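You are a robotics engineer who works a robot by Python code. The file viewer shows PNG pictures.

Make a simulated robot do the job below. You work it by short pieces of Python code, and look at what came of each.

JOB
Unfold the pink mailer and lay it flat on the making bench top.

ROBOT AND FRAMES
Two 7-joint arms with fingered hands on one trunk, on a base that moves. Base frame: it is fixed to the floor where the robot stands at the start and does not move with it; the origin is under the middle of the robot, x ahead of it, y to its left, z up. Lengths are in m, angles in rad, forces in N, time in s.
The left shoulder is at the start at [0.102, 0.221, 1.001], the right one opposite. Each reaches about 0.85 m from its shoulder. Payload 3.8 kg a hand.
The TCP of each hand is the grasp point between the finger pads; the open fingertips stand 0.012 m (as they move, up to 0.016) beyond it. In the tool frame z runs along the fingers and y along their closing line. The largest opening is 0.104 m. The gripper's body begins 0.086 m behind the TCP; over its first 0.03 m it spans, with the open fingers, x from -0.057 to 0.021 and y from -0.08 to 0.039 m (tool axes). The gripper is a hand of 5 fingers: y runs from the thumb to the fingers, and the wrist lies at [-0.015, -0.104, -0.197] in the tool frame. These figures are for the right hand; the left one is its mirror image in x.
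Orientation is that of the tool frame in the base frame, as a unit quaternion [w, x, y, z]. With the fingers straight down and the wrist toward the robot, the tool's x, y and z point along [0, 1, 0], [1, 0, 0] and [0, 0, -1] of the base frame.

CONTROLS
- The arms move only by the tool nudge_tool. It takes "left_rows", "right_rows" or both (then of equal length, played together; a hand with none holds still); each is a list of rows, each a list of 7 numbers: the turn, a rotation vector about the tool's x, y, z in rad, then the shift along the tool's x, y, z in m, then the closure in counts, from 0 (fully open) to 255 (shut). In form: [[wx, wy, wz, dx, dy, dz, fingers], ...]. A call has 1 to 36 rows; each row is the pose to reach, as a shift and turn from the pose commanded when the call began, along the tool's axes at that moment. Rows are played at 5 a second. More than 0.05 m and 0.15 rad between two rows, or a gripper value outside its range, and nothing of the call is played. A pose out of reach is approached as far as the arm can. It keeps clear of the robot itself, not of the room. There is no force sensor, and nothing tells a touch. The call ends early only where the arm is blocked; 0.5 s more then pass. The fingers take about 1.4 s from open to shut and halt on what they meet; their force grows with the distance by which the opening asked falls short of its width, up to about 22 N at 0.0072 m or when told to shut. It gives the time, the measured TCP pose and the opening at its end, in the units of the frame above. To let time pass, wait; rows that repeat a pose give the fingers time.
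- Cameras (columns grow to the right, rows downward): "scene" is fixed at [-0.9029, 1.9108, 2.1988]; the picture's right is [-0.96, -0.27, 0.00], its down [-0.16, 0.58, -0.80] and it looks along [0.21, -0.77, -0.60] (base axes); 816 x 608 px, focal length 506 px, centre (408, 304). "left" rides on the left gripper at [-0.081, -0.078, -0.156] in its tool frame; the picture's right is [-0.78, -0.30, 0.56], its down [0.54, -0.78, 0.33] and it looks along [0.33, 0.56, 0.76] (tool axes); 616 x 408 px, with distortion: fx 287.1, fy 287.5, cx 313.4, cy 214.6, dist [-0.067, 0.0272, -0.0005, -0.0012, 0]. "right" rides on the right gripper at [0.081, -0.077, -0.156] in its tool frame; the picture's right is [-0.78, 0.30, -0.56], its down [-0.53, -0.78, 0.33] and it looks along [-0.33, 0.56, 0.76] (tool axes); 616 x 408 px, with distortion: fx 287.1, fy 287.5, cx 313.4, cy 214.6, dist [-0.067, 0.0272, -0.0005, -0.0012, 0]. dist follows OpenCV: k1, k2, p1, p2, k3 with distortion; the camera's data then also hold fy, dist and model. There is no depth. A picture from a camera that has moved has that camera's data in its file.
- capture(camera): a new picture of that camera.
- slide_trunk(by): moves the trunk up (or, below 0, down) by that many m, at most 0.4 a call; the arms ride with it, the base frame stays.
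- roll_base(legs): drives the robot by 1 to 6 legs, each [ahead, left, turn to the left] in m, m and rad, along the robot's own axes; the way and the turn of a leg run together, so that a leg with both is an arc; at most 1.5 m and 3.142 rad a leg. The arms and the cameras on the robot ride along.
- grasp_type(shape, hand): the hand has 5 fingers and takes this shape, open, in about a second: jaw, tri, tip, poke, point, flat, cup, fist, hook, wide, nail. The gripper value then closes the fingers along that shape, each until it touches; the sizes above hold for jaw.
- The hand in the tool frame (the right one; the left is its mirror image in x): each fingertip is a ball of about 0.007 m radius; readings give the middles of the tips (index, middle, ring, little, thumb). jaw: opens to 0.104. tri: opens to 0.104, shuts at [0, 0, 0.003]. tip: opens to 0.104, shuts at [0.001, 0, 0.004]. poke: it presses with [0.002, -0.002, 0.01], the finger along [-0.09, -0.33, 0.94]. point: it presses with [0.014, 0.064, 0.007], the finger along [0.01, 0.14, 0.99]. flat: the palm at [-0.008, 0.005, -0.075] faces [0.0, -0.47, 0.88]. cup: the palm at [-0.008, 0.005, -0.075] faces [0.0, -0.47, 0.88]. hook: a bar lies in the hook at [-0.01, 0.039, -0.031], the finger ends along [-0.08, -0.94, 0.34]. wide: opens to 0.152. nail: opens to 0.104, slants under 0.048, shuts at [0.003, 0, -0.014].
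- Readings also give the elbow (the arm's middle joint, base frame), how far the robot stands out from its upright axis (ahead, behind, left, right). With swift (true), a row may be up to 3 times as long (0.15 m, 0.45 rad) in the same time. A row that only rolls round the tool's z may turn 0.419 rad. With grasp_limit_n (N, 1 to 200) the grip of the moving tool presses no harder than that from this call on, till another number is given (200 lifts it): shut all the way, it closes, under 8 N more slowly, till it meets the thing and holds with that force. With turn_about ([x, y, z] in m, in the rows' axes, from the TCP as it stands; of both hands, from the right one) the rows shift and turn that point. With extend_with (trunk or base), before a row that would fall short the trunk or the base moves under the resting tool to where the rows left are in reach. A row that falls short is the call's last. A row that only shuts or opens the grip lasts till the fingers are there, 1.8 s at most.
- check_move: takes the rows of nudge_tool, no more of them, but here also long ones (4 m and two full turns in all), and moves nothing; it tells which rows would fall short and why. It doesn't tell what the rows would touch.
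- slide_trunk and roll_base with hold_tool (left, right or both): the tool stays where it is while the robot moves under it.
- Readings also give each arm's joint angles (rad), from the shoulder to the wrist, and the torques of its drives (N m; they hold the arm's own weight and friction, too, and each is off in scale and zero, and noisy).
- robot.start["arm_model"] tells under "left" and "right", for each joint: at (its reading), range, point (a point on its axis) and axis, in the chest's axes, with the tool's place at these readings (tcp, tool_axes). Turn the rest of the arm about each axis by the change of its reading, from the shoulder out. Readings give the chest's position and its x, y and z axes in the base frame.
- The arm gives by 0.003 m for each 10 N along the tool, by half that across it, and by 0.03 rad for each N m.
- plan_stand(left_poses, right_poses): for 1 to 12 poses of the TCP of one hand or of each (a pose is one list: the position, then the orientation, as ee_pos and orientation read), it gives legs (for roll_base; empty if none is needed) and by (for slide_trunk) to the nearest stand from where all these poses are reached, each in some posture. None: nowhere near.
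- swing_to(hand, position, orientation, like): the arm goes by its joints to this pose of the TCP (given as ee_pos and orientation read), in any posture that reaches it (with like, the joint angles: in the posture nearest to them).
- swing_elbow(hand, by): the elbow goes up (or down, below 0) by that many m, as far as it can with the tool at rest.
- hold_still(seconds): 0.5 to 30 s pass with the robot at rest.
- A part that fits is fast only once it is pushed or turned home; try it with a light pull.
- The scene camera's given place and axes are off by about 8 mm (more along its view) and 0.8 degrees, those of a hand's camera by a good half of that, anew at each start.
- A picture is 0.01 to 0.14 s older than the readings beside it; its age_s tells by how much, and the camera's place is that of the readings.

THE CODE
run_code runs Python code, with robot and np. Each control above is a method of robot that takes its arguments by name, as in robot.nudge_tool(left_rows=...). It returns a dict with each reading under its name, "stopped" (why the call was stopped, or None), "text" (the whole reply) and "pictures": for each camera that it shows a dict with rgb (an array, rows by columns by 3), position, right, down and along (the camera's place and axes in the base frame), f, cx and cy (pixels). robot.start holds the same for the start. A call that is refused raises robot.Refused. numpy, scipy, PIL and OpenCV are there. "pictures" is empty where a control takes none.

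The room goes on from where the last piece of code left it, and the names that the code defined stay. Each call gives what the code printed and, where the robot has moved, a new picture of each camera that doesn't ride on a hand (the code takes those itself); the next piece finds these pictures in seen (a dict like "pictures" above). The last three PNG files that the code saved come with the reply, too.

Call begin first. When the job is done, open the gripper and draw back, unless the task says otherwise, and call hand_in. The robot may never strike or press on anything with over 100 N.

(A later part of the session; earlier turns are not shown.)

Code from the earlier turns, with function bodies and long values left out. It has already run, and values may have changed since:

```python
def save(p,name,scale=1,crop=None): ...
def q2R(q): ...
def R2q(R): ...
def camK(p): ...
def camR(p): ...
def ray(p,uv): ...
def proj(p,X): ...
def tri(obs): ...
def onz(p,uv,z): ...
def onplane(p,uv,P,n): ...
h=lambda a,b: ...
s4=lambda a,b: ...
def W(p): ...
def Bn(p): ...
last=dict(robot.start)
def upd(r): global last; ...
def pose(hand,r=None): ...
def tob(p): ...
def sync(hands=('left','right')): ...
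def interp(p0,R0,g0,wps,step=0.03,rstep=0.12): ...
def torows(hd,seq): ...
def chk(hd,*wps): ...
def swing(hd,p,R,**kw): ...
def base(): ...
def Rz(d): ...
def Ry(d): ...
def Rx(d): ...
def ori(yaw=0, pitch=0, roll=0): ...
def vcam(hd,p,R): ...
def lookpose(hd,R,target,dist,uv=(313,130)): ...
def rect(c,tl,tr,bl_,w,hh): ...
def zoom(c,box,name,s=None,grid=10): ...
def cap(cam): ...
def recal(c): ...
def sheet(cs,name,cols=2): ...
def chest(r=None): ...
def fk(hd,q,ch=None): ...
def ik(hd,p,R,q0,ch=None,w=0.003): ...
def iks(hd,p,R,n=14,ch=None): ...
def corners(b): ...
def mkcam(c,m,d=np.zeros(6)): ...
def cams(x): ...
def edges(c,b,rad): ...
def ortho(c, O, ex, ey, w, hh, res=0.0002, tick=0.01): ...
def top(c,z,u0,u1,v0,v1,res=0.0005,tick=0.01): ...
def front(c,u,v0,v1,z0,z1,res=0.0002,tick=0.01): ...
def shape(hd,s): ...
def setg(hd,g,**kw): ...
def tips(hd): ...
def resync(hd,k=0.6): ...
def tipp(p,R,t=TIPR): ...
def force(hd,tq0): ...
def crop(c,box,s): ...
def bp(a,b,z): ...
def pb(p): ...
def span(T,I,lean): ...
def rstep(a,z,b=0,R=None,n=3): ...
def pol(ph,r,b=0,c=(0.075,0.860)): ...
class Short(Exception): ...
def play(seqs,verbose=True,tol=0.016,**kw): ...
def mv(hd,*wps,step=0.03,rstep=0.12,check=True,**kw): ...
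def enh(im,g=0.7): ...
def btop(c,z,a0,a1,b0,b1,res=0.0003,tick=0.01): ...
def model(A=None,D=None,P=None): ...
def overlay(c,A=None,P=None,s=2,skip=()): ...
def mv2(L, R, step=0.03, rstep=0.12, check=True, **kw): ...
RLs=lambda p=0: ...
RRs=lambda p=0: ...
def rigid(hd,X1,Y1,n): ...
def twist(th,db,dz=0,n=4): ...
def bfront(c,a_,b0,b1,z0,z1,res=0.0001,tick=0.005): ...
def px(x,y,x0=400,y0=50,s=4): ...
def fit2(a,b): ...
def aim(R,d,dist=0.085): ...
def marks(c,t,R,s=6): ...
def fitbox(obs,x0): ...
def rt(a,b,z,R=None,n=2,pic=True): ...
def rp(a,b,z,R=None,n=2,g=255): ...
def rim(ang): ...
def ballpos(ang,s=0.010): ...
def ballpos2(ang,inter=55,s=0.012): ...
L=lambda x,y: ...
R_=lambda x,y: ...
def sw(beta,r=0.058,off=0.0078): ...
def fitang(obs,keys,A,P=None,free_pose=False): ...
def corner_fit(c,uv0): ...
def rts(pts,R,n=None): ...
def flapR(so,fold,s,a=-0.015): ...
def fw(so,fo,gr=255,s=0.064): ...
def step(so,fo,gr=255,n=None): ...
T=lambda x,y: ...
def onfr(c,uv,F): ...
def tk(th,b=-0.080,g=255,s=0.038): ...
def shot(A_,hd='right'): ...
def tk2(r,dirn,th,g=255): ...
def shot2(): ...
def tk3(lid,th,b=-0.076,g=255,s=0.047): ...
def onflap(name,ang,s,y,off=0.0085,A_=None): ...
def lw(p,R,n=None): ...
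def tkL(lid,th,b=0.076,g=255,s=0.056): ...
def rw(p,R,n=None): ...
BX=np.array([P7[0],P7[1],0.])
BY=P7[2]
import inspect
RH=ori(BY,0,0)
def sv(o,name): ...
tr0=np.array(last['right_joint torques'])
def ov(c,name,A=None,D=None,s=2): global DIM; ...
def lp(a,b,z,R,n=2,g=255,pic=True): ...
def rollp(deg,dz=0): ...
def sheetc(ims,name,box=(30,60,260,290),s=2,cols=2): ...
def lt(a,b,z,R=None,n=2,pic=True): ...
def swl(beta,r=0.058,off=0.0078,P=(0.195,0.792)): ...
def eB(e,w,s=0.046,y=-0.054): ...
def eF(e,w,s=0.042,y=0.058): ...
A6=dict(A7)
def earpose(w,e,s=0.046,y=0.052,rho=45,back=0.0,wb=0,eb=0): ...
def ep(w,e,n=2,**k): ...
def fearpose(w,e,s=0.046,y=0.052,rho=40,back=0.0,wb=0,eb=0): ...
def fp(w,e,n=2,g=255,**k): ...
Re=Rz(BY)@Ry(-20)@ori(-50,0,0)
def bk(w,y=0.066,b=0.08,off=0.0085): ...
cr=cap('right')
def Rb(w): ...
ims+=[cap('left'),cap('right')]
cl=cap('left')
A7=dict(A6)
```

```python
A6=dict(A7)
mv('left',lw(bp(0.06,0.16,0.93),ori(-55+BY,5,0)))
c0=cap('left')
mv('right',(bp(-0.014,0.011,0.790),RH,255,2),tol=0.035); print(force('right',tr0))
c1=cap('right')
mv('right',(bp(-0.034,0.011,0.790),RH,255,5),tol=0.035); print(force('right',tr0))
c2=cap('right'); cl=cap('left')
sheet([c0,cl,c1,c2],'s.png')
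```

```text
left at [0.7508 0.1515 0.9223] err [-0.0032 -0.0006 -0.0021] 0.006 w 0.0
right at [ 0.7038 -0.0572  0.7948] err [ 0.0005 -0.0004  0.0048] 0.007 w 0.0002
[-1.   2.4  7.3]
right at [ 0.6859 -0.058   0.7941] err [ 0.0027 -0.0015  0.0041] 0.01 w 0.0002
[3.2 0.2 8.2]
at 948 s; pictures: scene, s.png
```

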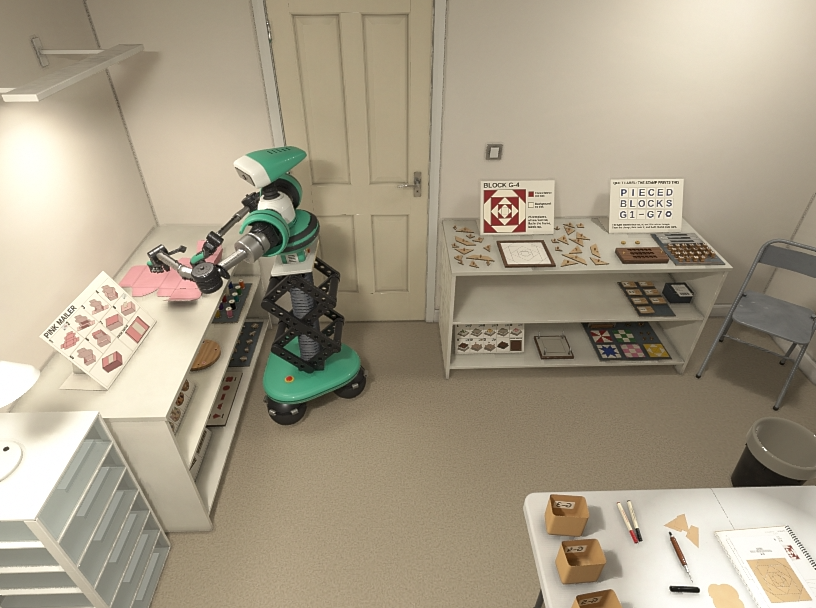

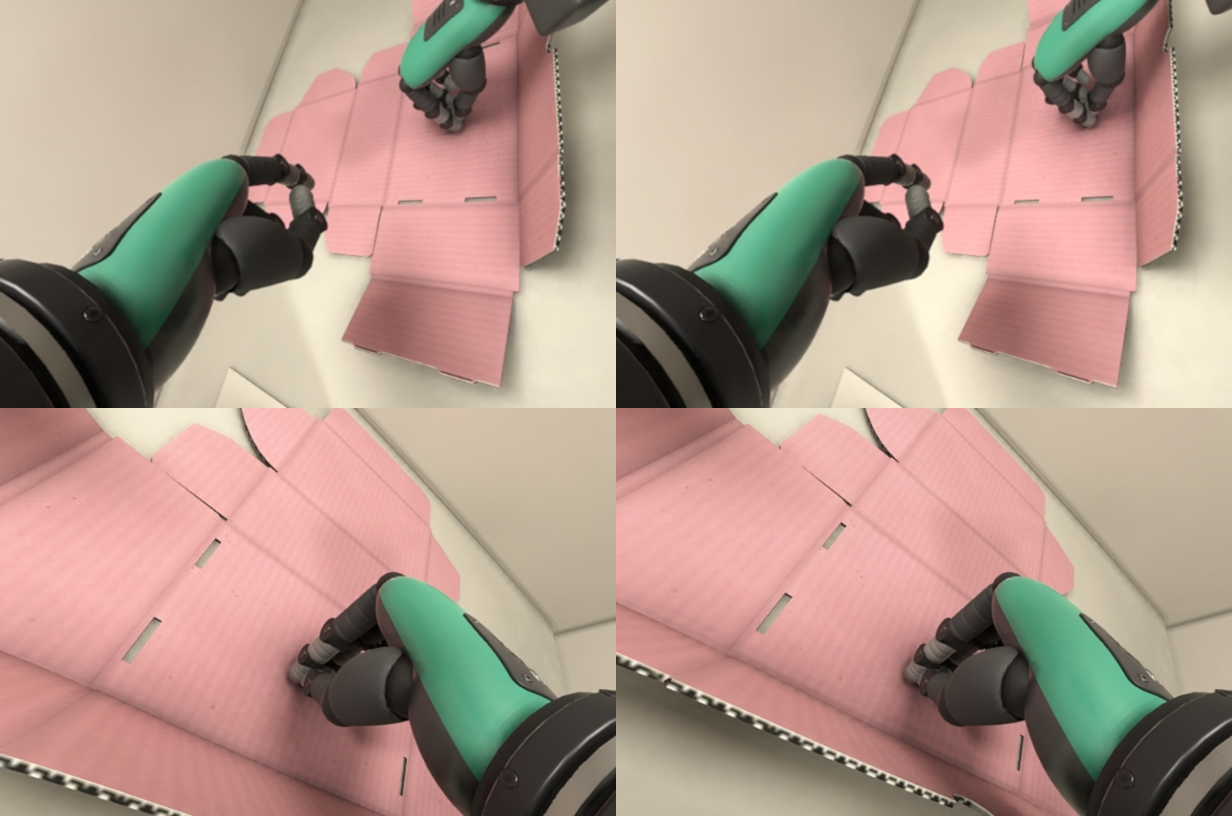

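```python
mv('right',(bp(-0.02,0.011,0.82),RH,255),(bp(-0.01,0.0,0.90),RH,255),(np.array([0.70,-0.25,0.96]),ori(20,0,0),255))
print(last['right_joint angles'])
RL=ori(-90+BY,5,0)
mv('left',lw(bp(-0.03,0.06,0.92),RL),lw(bp(-0.04,0.0,0.88),RL))
cl=cap('left'); cr=cap('right')
ov(cl,'l.png'); ov(cr,'r.png');
chk('left',lw(bp(-0.05,0,0.793),RL),lw(bp(-0.162,0,0.793),RL),lw(bp(-0.19,0.06,0.84),RL),lw(bp(-0.225,0.06,0.765),RL))
```

```text
right at [ 0.7006 -0.2514  0.961 ] err [ 0.0006 -0.0014  0.001 ] 0.007 w 0.0002
[1.232, 1.368, -1.119, 2.094, 1.239, -1.016, 0.426]
left at [ 0.6913 -0.0035  0.8731] err [-0.0004  0.0004 -0.0013] 0.006 w 0.0
every row is in reach
left fingertips at the last pose, as now bent (base frame): [[0.47, 0.143, 0.764], [0.471, 0.221, 0.815], [0.484, 0.229, 0.82], [0.495, 0.233, 0.825], [0.456, 0.174, 0.788]]
at 954 s; pictures: scene, l.png, r.png
```

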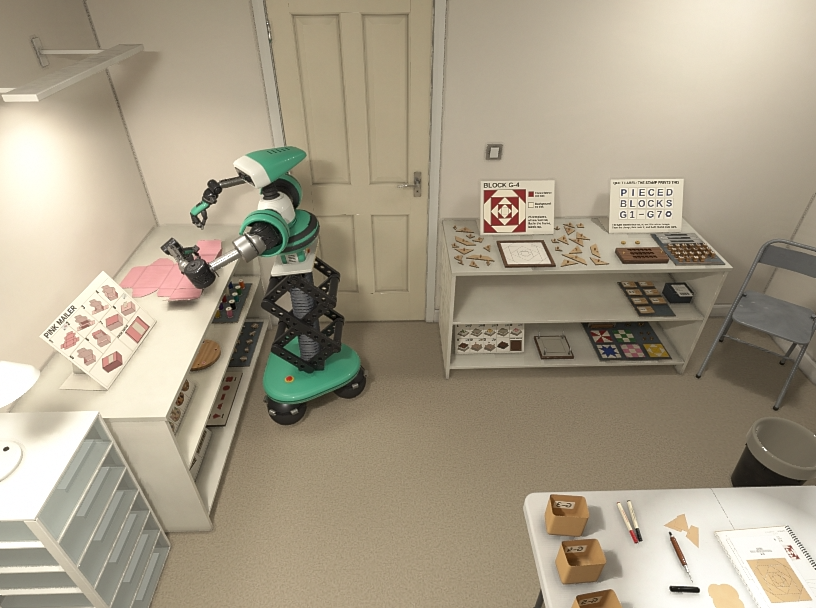

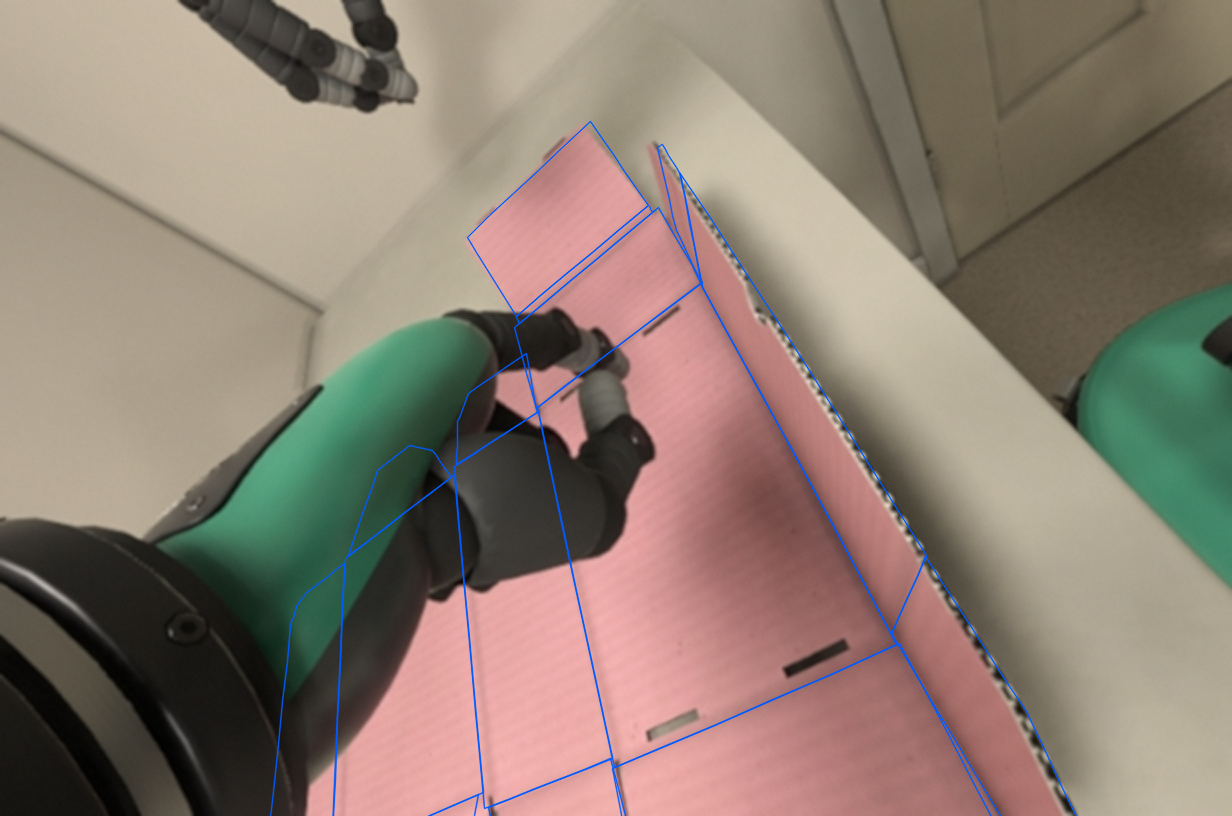

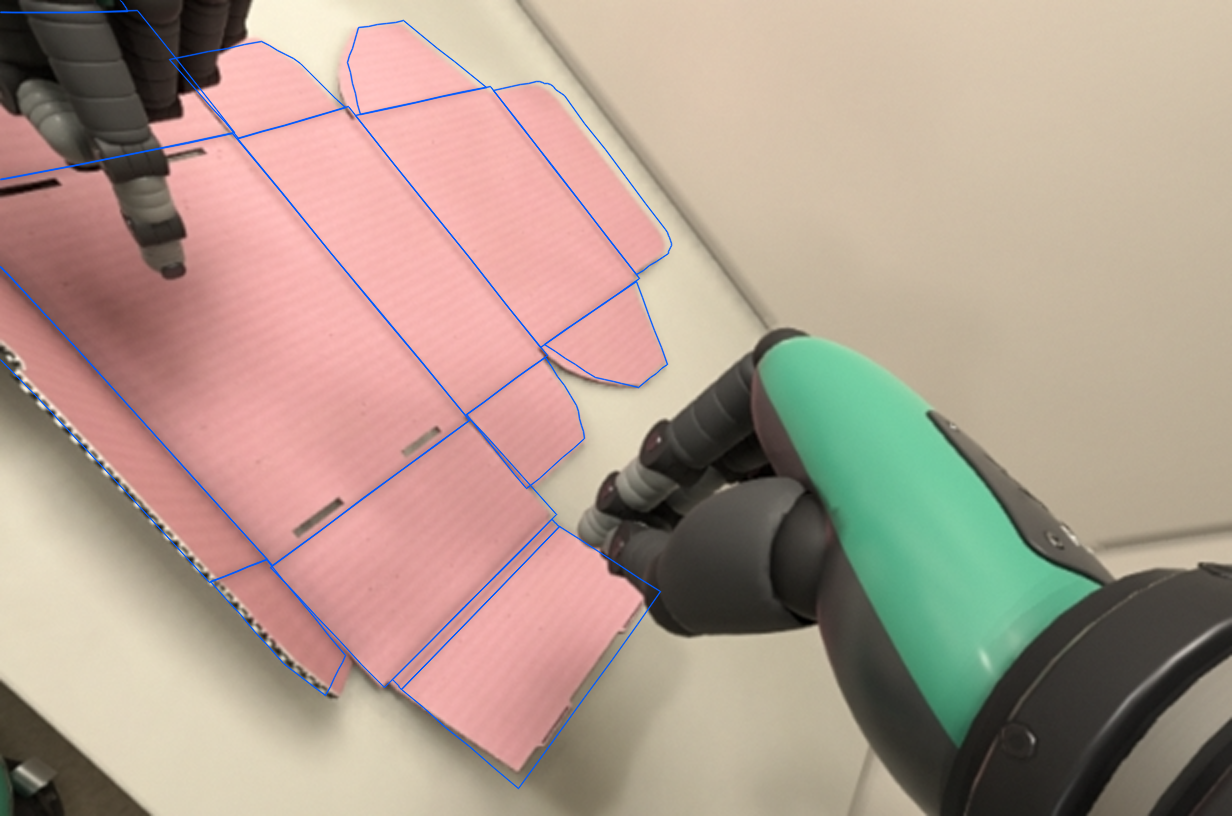

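```python
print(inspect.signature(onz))
for c,uv in [(cl,h(920,258)),(cl,h(1080,427)),(cl,h(1230,583)),(cl,h(780,120)),(cr,h(0,682)),(cr,h(152,814))]:
    print(onz(c,uv,0.782).round(4))
RL15=ori(-90+BY,15,0)
mv('left',lw(bp(-0.03,0.0,0.82),RL15),lw(bp(-0.03,0.0,0.797),RL15,3))
t0=np.array(last['left_joint torques'])
ims=[]
lt(-0.03,0.0,0.787,R=RL15,n=3)
lt(-0.055,0.0,0.787,R=RL15,n=6)
sheet(ims,'s.png')
```

```text
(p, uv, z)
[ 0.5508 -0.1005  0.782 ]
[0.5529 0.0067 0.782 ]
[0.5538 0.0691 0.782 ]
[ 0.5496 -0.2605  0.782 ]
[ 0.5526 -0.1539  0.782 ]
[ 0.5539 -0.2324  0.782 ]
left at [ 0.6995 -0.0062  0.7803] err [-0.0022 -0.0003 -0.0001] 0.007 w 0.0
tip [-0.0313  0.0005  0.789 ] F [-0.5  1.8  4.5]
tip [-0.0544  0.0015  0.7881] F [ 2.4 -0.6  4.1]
at 958 s; pictures: scene, s.png
```

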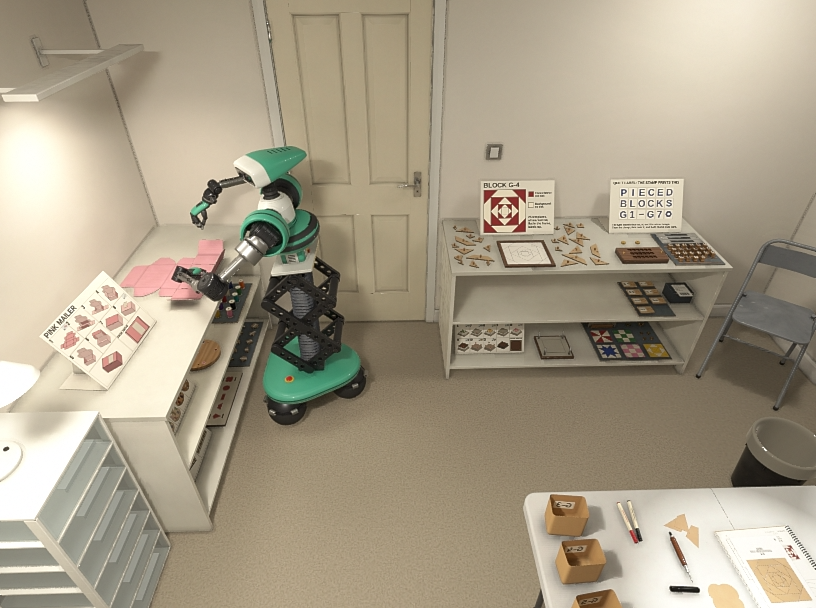

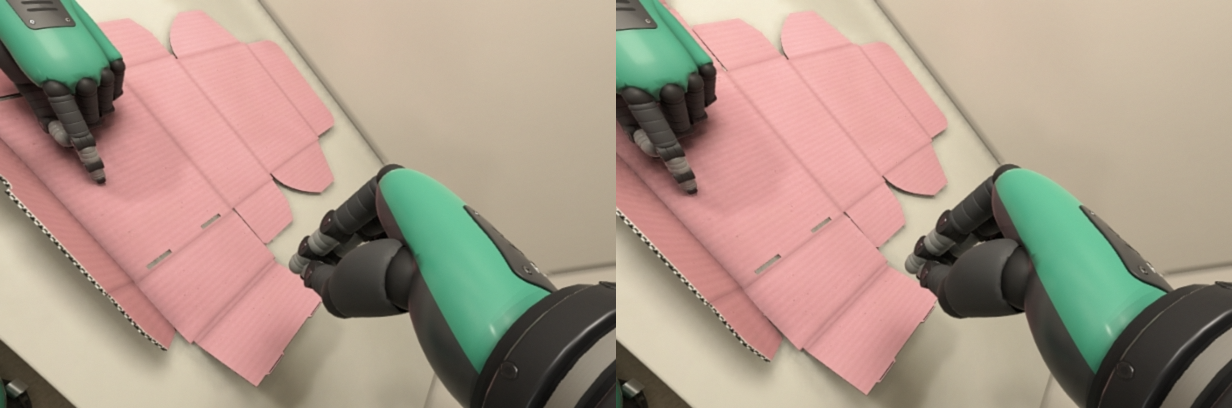

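```python
ims=[]
lt(-0.056,0.0,0.793,R=RL,n=2,pic=False)
lt(-0.085,0.0,0.793,R=RL,n=5,pic=False)
lt(-0.12,0.0,0.793,R=RL,n=6)
ims.append(cap('left'))
lt(-0.155,0.0,0.793,R=RL,n=6)
cl=cap('left'); ims.append(cl); cr=ims[-2]
sheet(ims,'s.png')
```

```text
tip [-0.0565 -0.0002  0.7907] F [-1.9  2.3  2.8]
tip [-0.0871 -0.0003  0.7909] F [-1.8  2.3  2.7]
tip [-0.1218 -0.0013  0.7924] F [-0.2  1.2  2.8]
tip [-0.1553  0.0008  0.7912] F [0.5 1.  4.9]
at 964 s; pictures: scene, s.png
```

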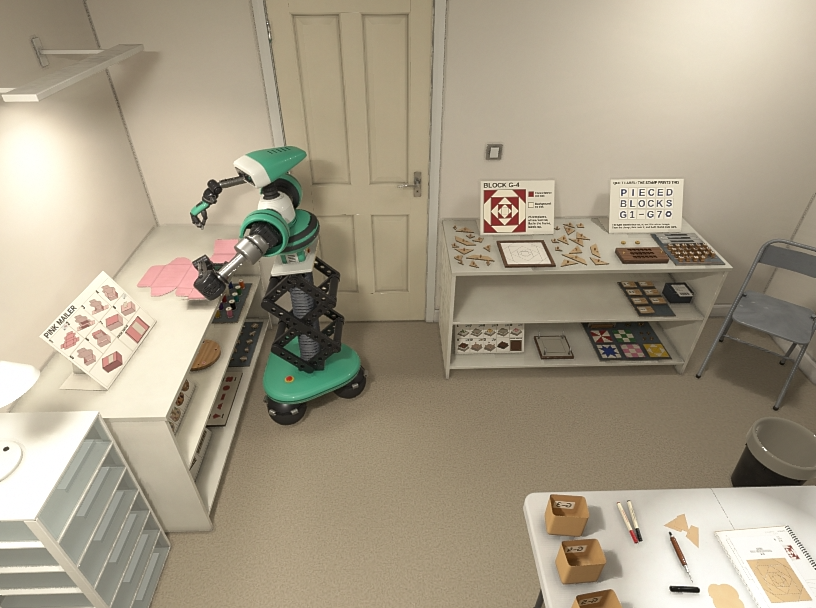

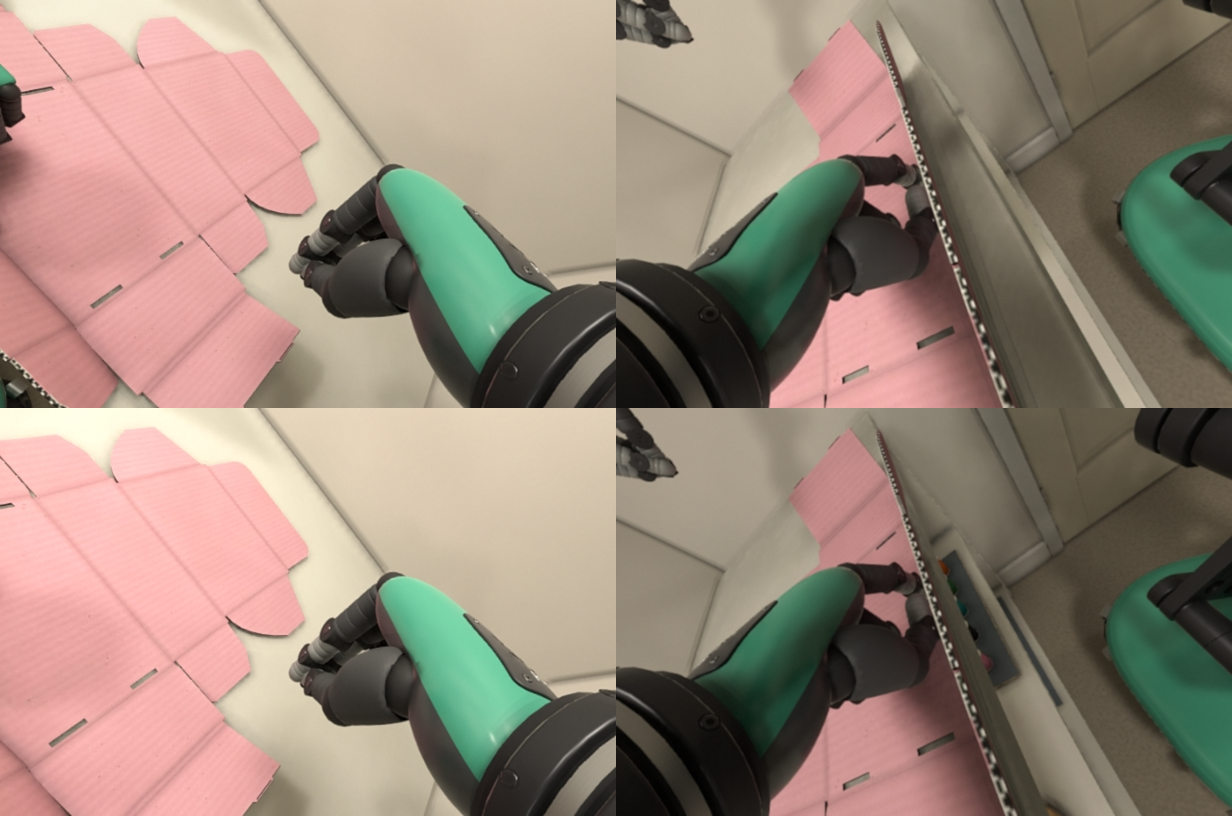

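```python
pts={'RF':onz(cr,(69,324),0.784),'RB':onz(cr,(145,270),0.784),'LF':onz(cl,(320,336),0.784),'LB':onz(cl,(241,373),0.784),'RF2':onz(cl,(270,133),0.784)}
for k,v in pts.items(): print(k,v.round(4))
save(cl,'l.png',2); save(cr,'r.png',2)
```

```text
RF [ 0.5879 -0.1747  0.784 ]
RB [ 0.6608 -0.1762  0.784 ]
LF [0.5906 0.0404 0.784 ]
LB [0.6599 0.0393 0.784 ]
RF2 [ 0.5862 -0.1675  0.784 ]
at 964 s; pictures: l.png, r.png
```

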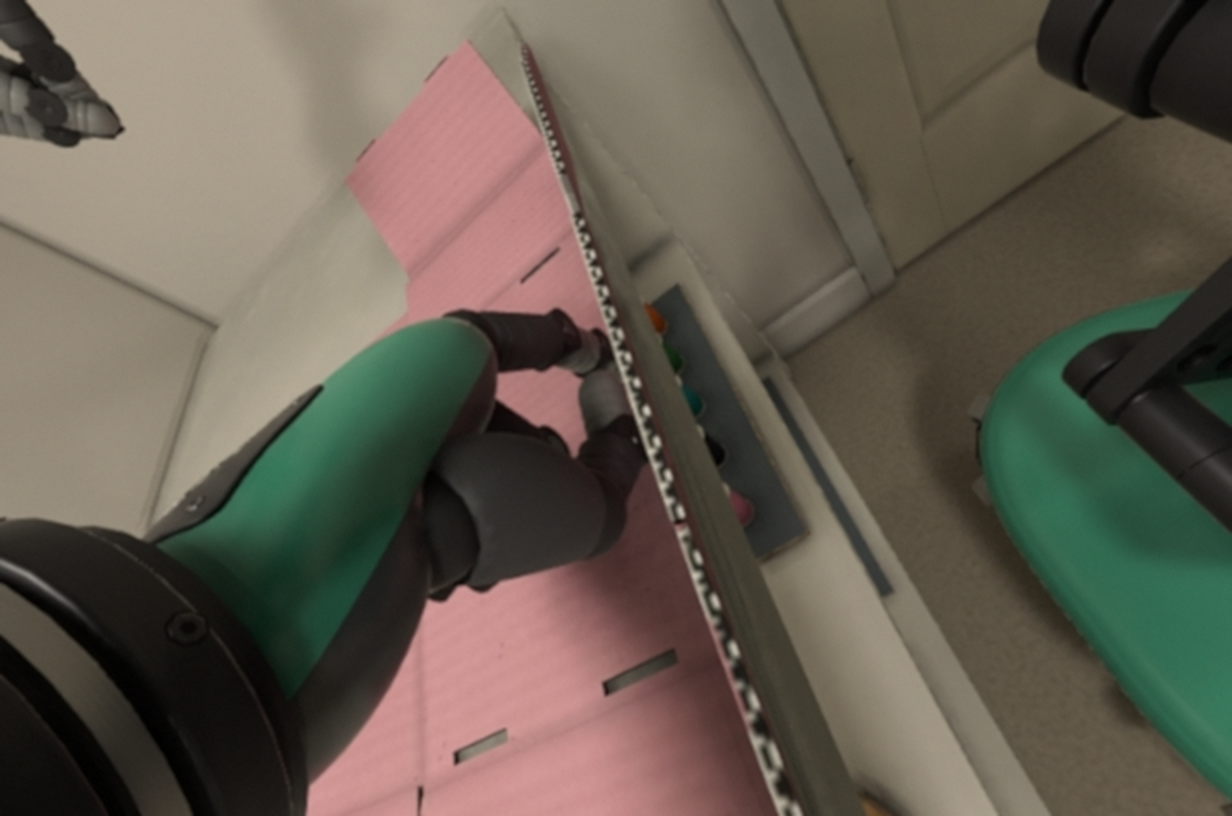

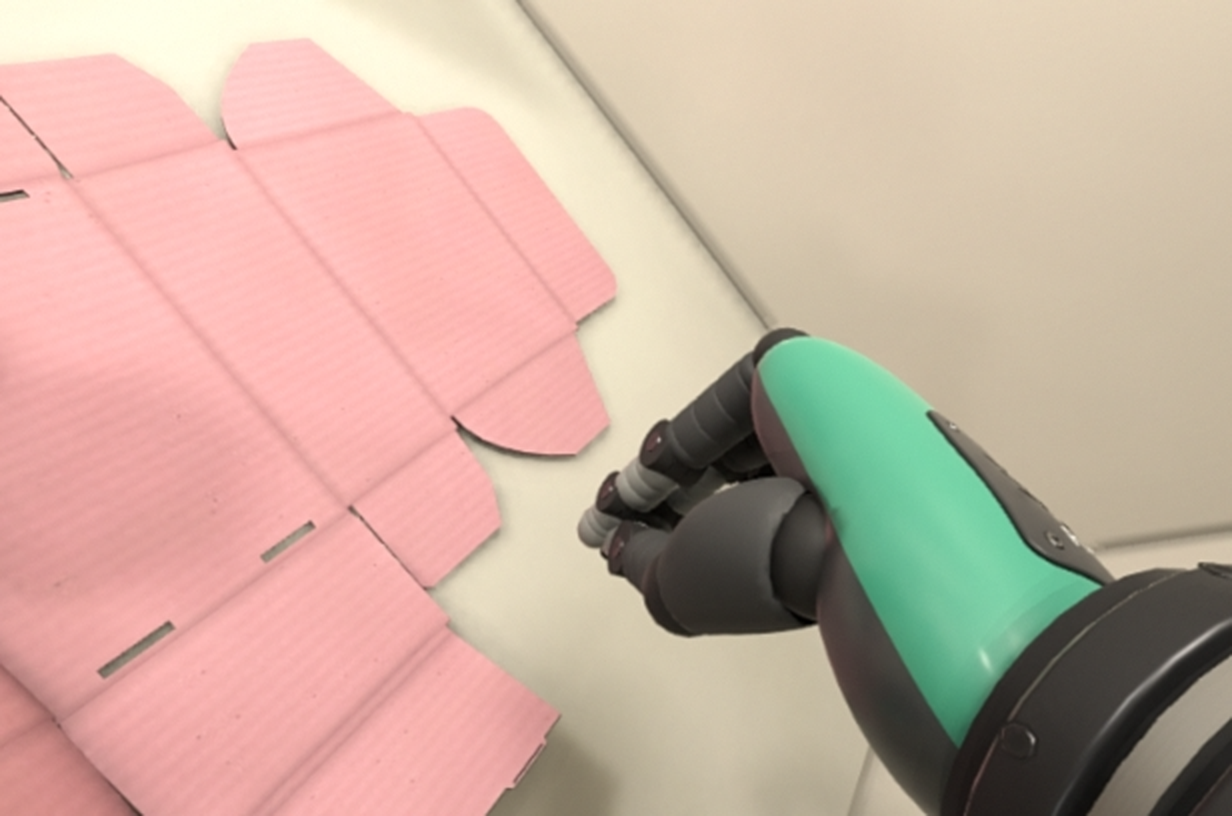

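```python
ims=[]
lt(-0.163,0.0,0.7935,R=RL,n=3,pic=False)
mv('left',lw(bp(-0.155,0.0,0.80),RL,2),lw(bp(-0.15,0.03,0.84),RL),lw(bp(-0.15,0.08,0.87),RL))
cl=cap('left'); cr=cap('right')
BX_old=BX; print(type(BX),BX)
BX=np.array([0.617,-0.068]+list(BX[2:])) if isinstance(BX,np.ndarray) else (0.617,-0.068)
BY=-0.3
ov(cl,'l.png'); ov(cr,'r.png');
RH2=ori(55,0,0)
chk('right',(bp(0,-0.06,0.90),RH2,255),(bp(0,-0.03,0.785),RH2,255))
```

```text
tip [-0.1629  0.0015  0.7919] F [0.8 0.7 4.4]
left at [0.5784 0.0779 0.8647] err [-0.004   0.0008  0.0003] 0.01 w 0.0001
<class 'numpy.ndarray'> [ 0.7171 -0.0679  0.    ]
every row is in reach
right fingertips at the last pose, as now bent (base frame): [[0.614, 0.095, 0.78], [0.631, 0.092, 0.78], [0.647, 0.087, 0.784], [0.662, 0.085, 0.796], [0.623, 0.092, 0.784]]
at 967 s; pictures: scene, l.png, r.png
```

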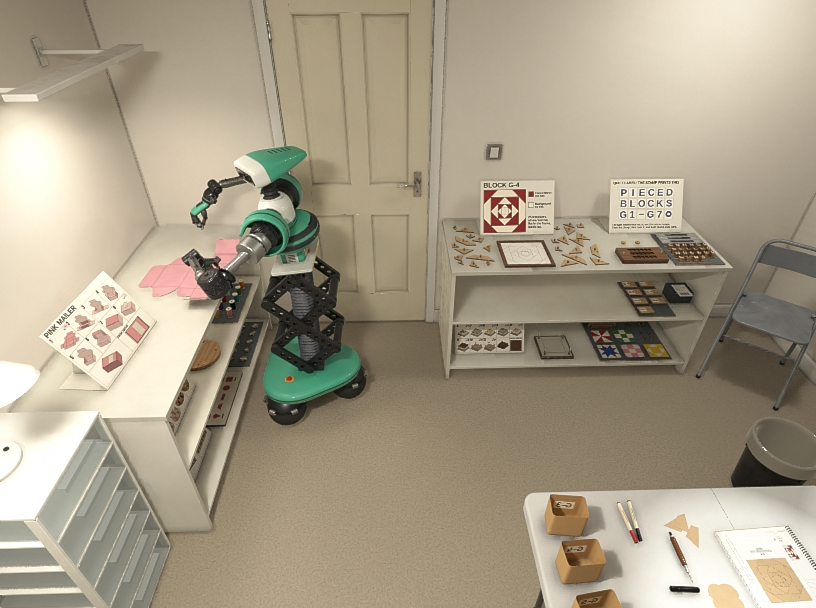

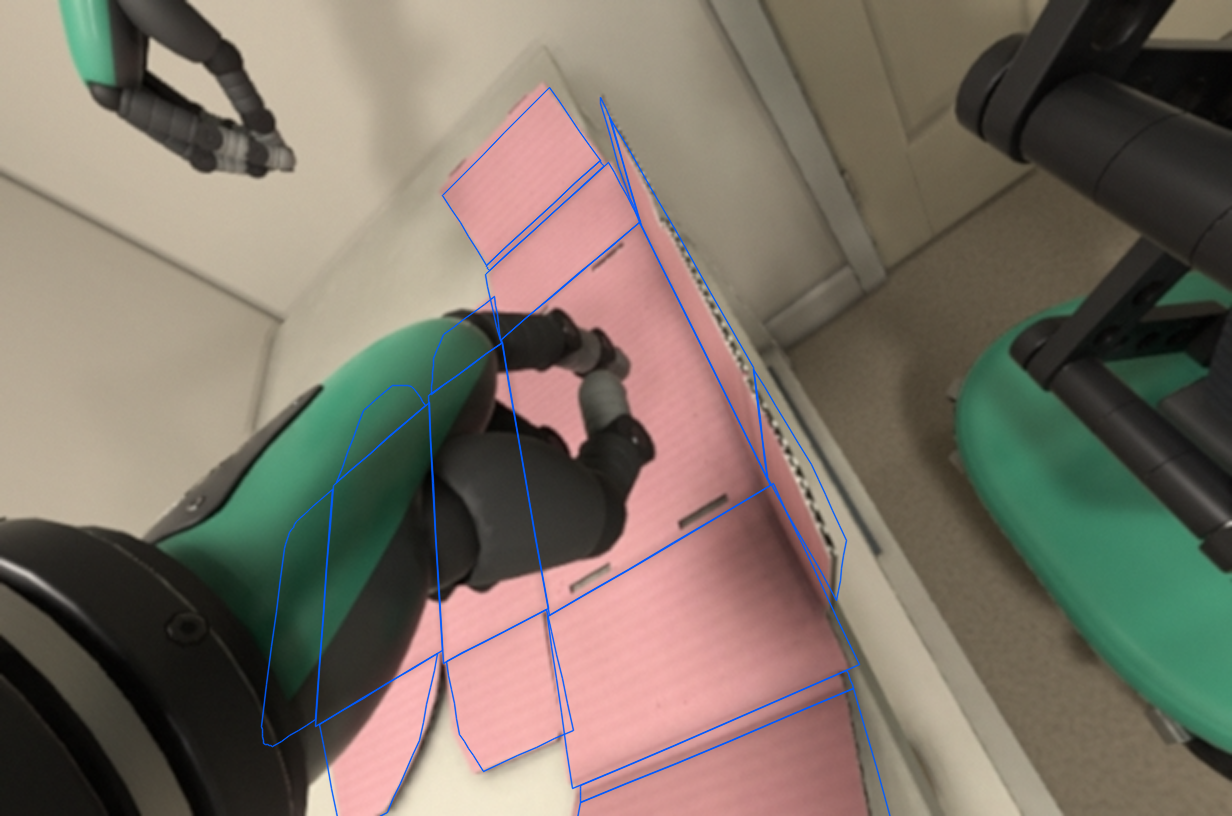

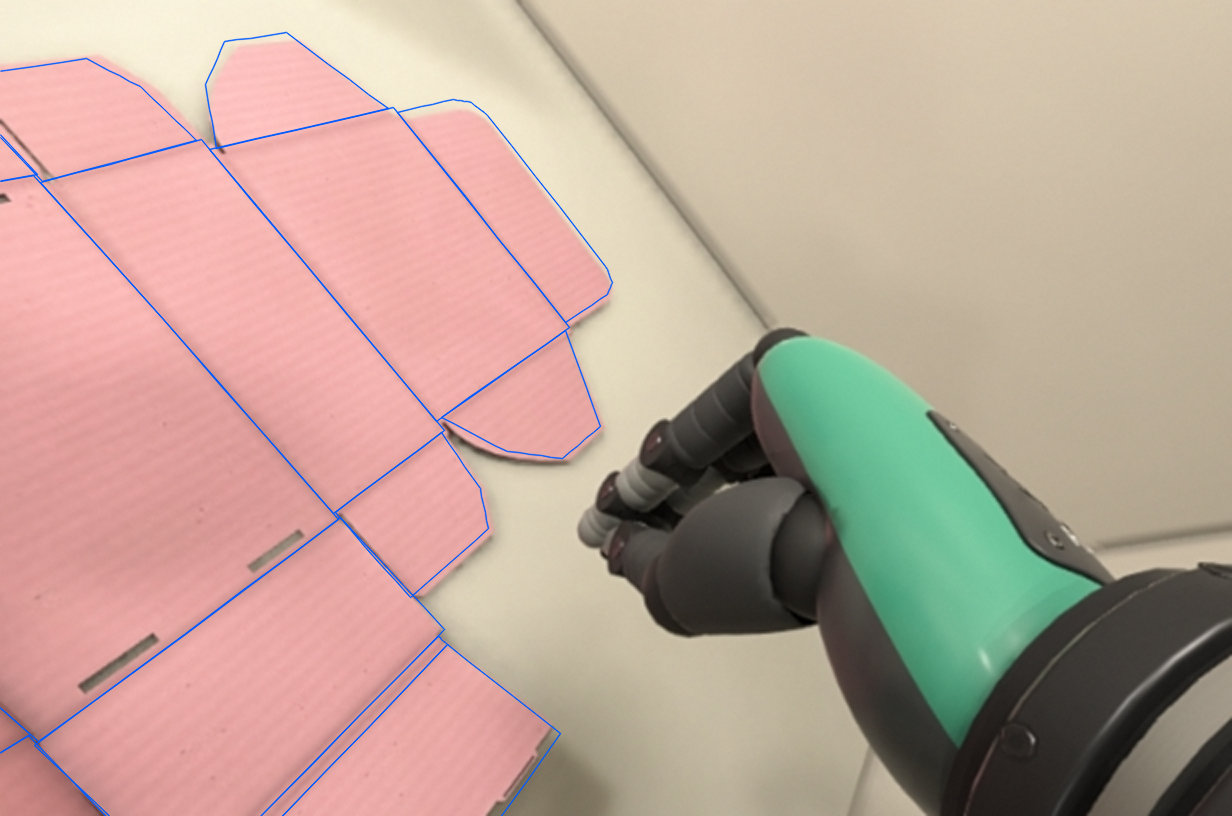

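```python
BX=np.array([0.6185,-0.069,0.]); BY=-0.8
mv('right',(bp(0.01,-0.08,0.90),RH2,255),(bp(0,-0.035,0.85),RH2,255),(bp(0,-0.035,0.803),RH2,255))
tr0=np.array(last['right_joint torques'])
mv('right',(bp(0,-0.035,0.788),RH2,255,4),tol=0.035); print('F',force('right',tr0),last['right_joint angles'])
def fr_(w,y=0.055,b=0.07,off=0.0075):
    w_=np.radians(w); up=np.array([-np.cos(w_),0,np.sin(w_)]); ni=np.array([np.sin(w_),0,np.cos(w_)])
    return bp(*(np.array([-0.0687,b,0.783])+y*up+off*ni))
RL=ori(-90+BY,5,0)
mv('left',lw(fr_(85),RL,3),*[lw(fr_(w),RL,2) for w in (72,60,48,36,24,12,2)])
print(last['left_joint angles'],pb(tips('left')[0]))
cl=cap('left'); cr=cap('right'); A7=dict(A6); A7.update(F=2)
ov(cl,'l.png',A=A7); ov(cr,'r.png',A=A7);
```

```text
right at [ 0.6183 -0.1051  0.8008] err [ 0.0003 -0.0011 -0.0022] 0.003 w 0.0002
right at [ 0.6198 -0.1058  0.7932] err [ 0.0018 -0.0018  0.0052] 0.01 w 0.0002
F [-0.1 -0.9 14.3] [0.956, 1.089, -1.344, 2.086, 1.014, -0.716, 0.08]
left at [0.5077 0.0648 0.7879] err [-0.0033 -0.0014  0.0011] 0.007 w 0.0001
[1.063, 1.056, -1.574, 2.194, 1.393, -0.66, -0.604] [-0.1265  0.0697  0.7931]
at 974 s; pictures: scene, l.png, r.png
```

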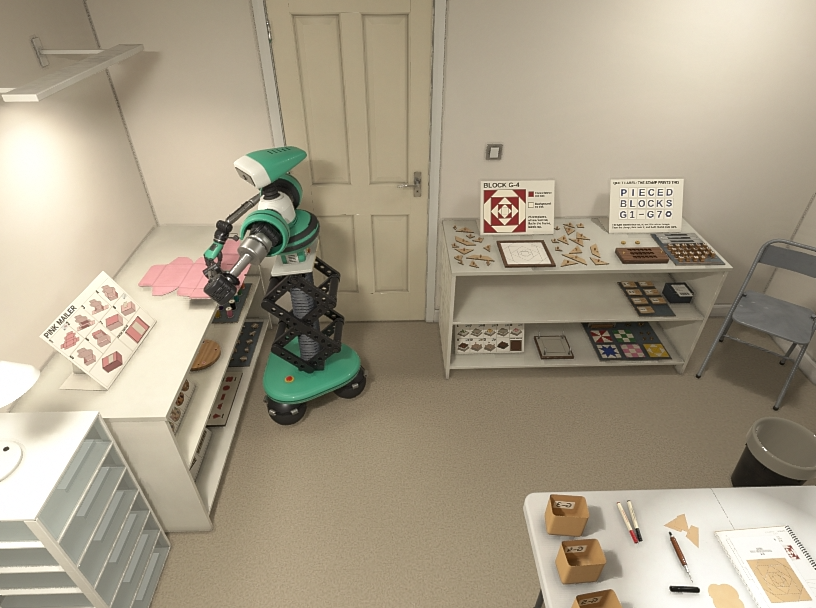

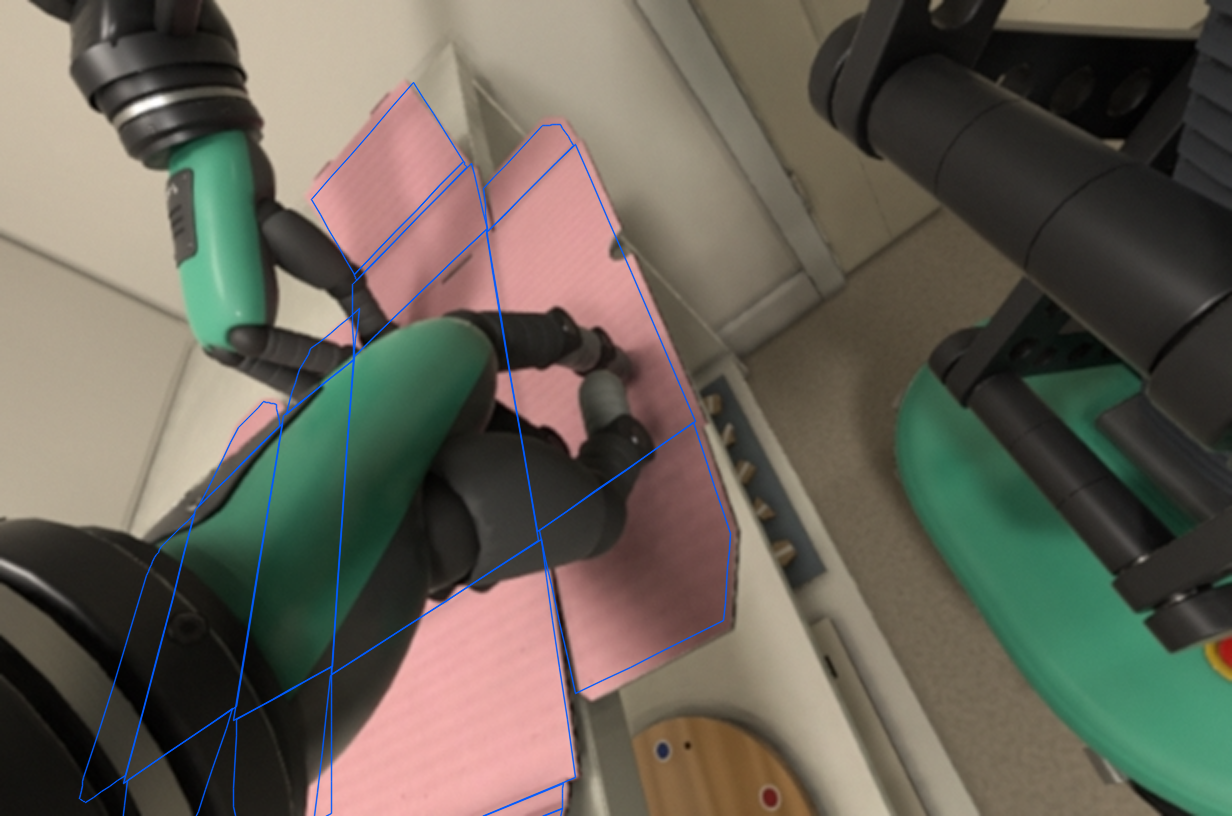

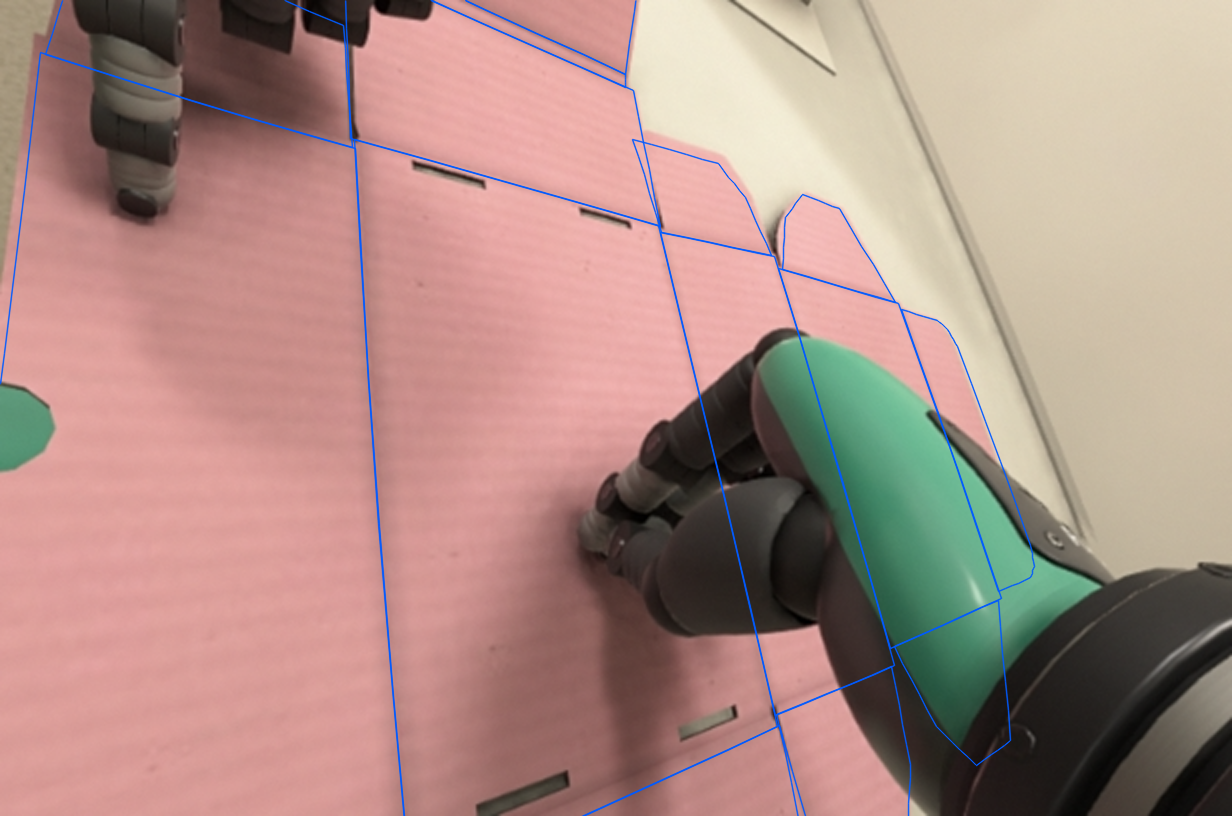

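```python
def frp(w,n=2): return lw(fr_(w)+np.array([0.002,0,0]),RL,n)
mv('left',frp(-5),frp(-11),frp(-17,3))
t_=pb(tips('left')[0]); print(t_)
c0=cap('right')
mv('left',frp(-8),frp(3),frp(15),frp(35))
cl=cap('left'); cr=cap('right'); A7=dict(A6); A7.update(F=0)
ov(cl,'l.png',A=A7); ov(cr,'r.png',A=A7);  A8=dict(A6); A8.update(F=-17); ov(c0,'r0.png',A=A8);
```

```text
left at [0.5097 0.0665 0.768 ] err [-0.0032  0.0002 -0.0005] 0.003 w 0.0959
[-0.1243  0.0716  0.7745]
left at [0.5251 0.0663 0.8133] err [-0.0018  0.0002 -0.0018] 0.004 w 0.0
at 979 s; pictures: scene, l.png, r.png, r0.png
```

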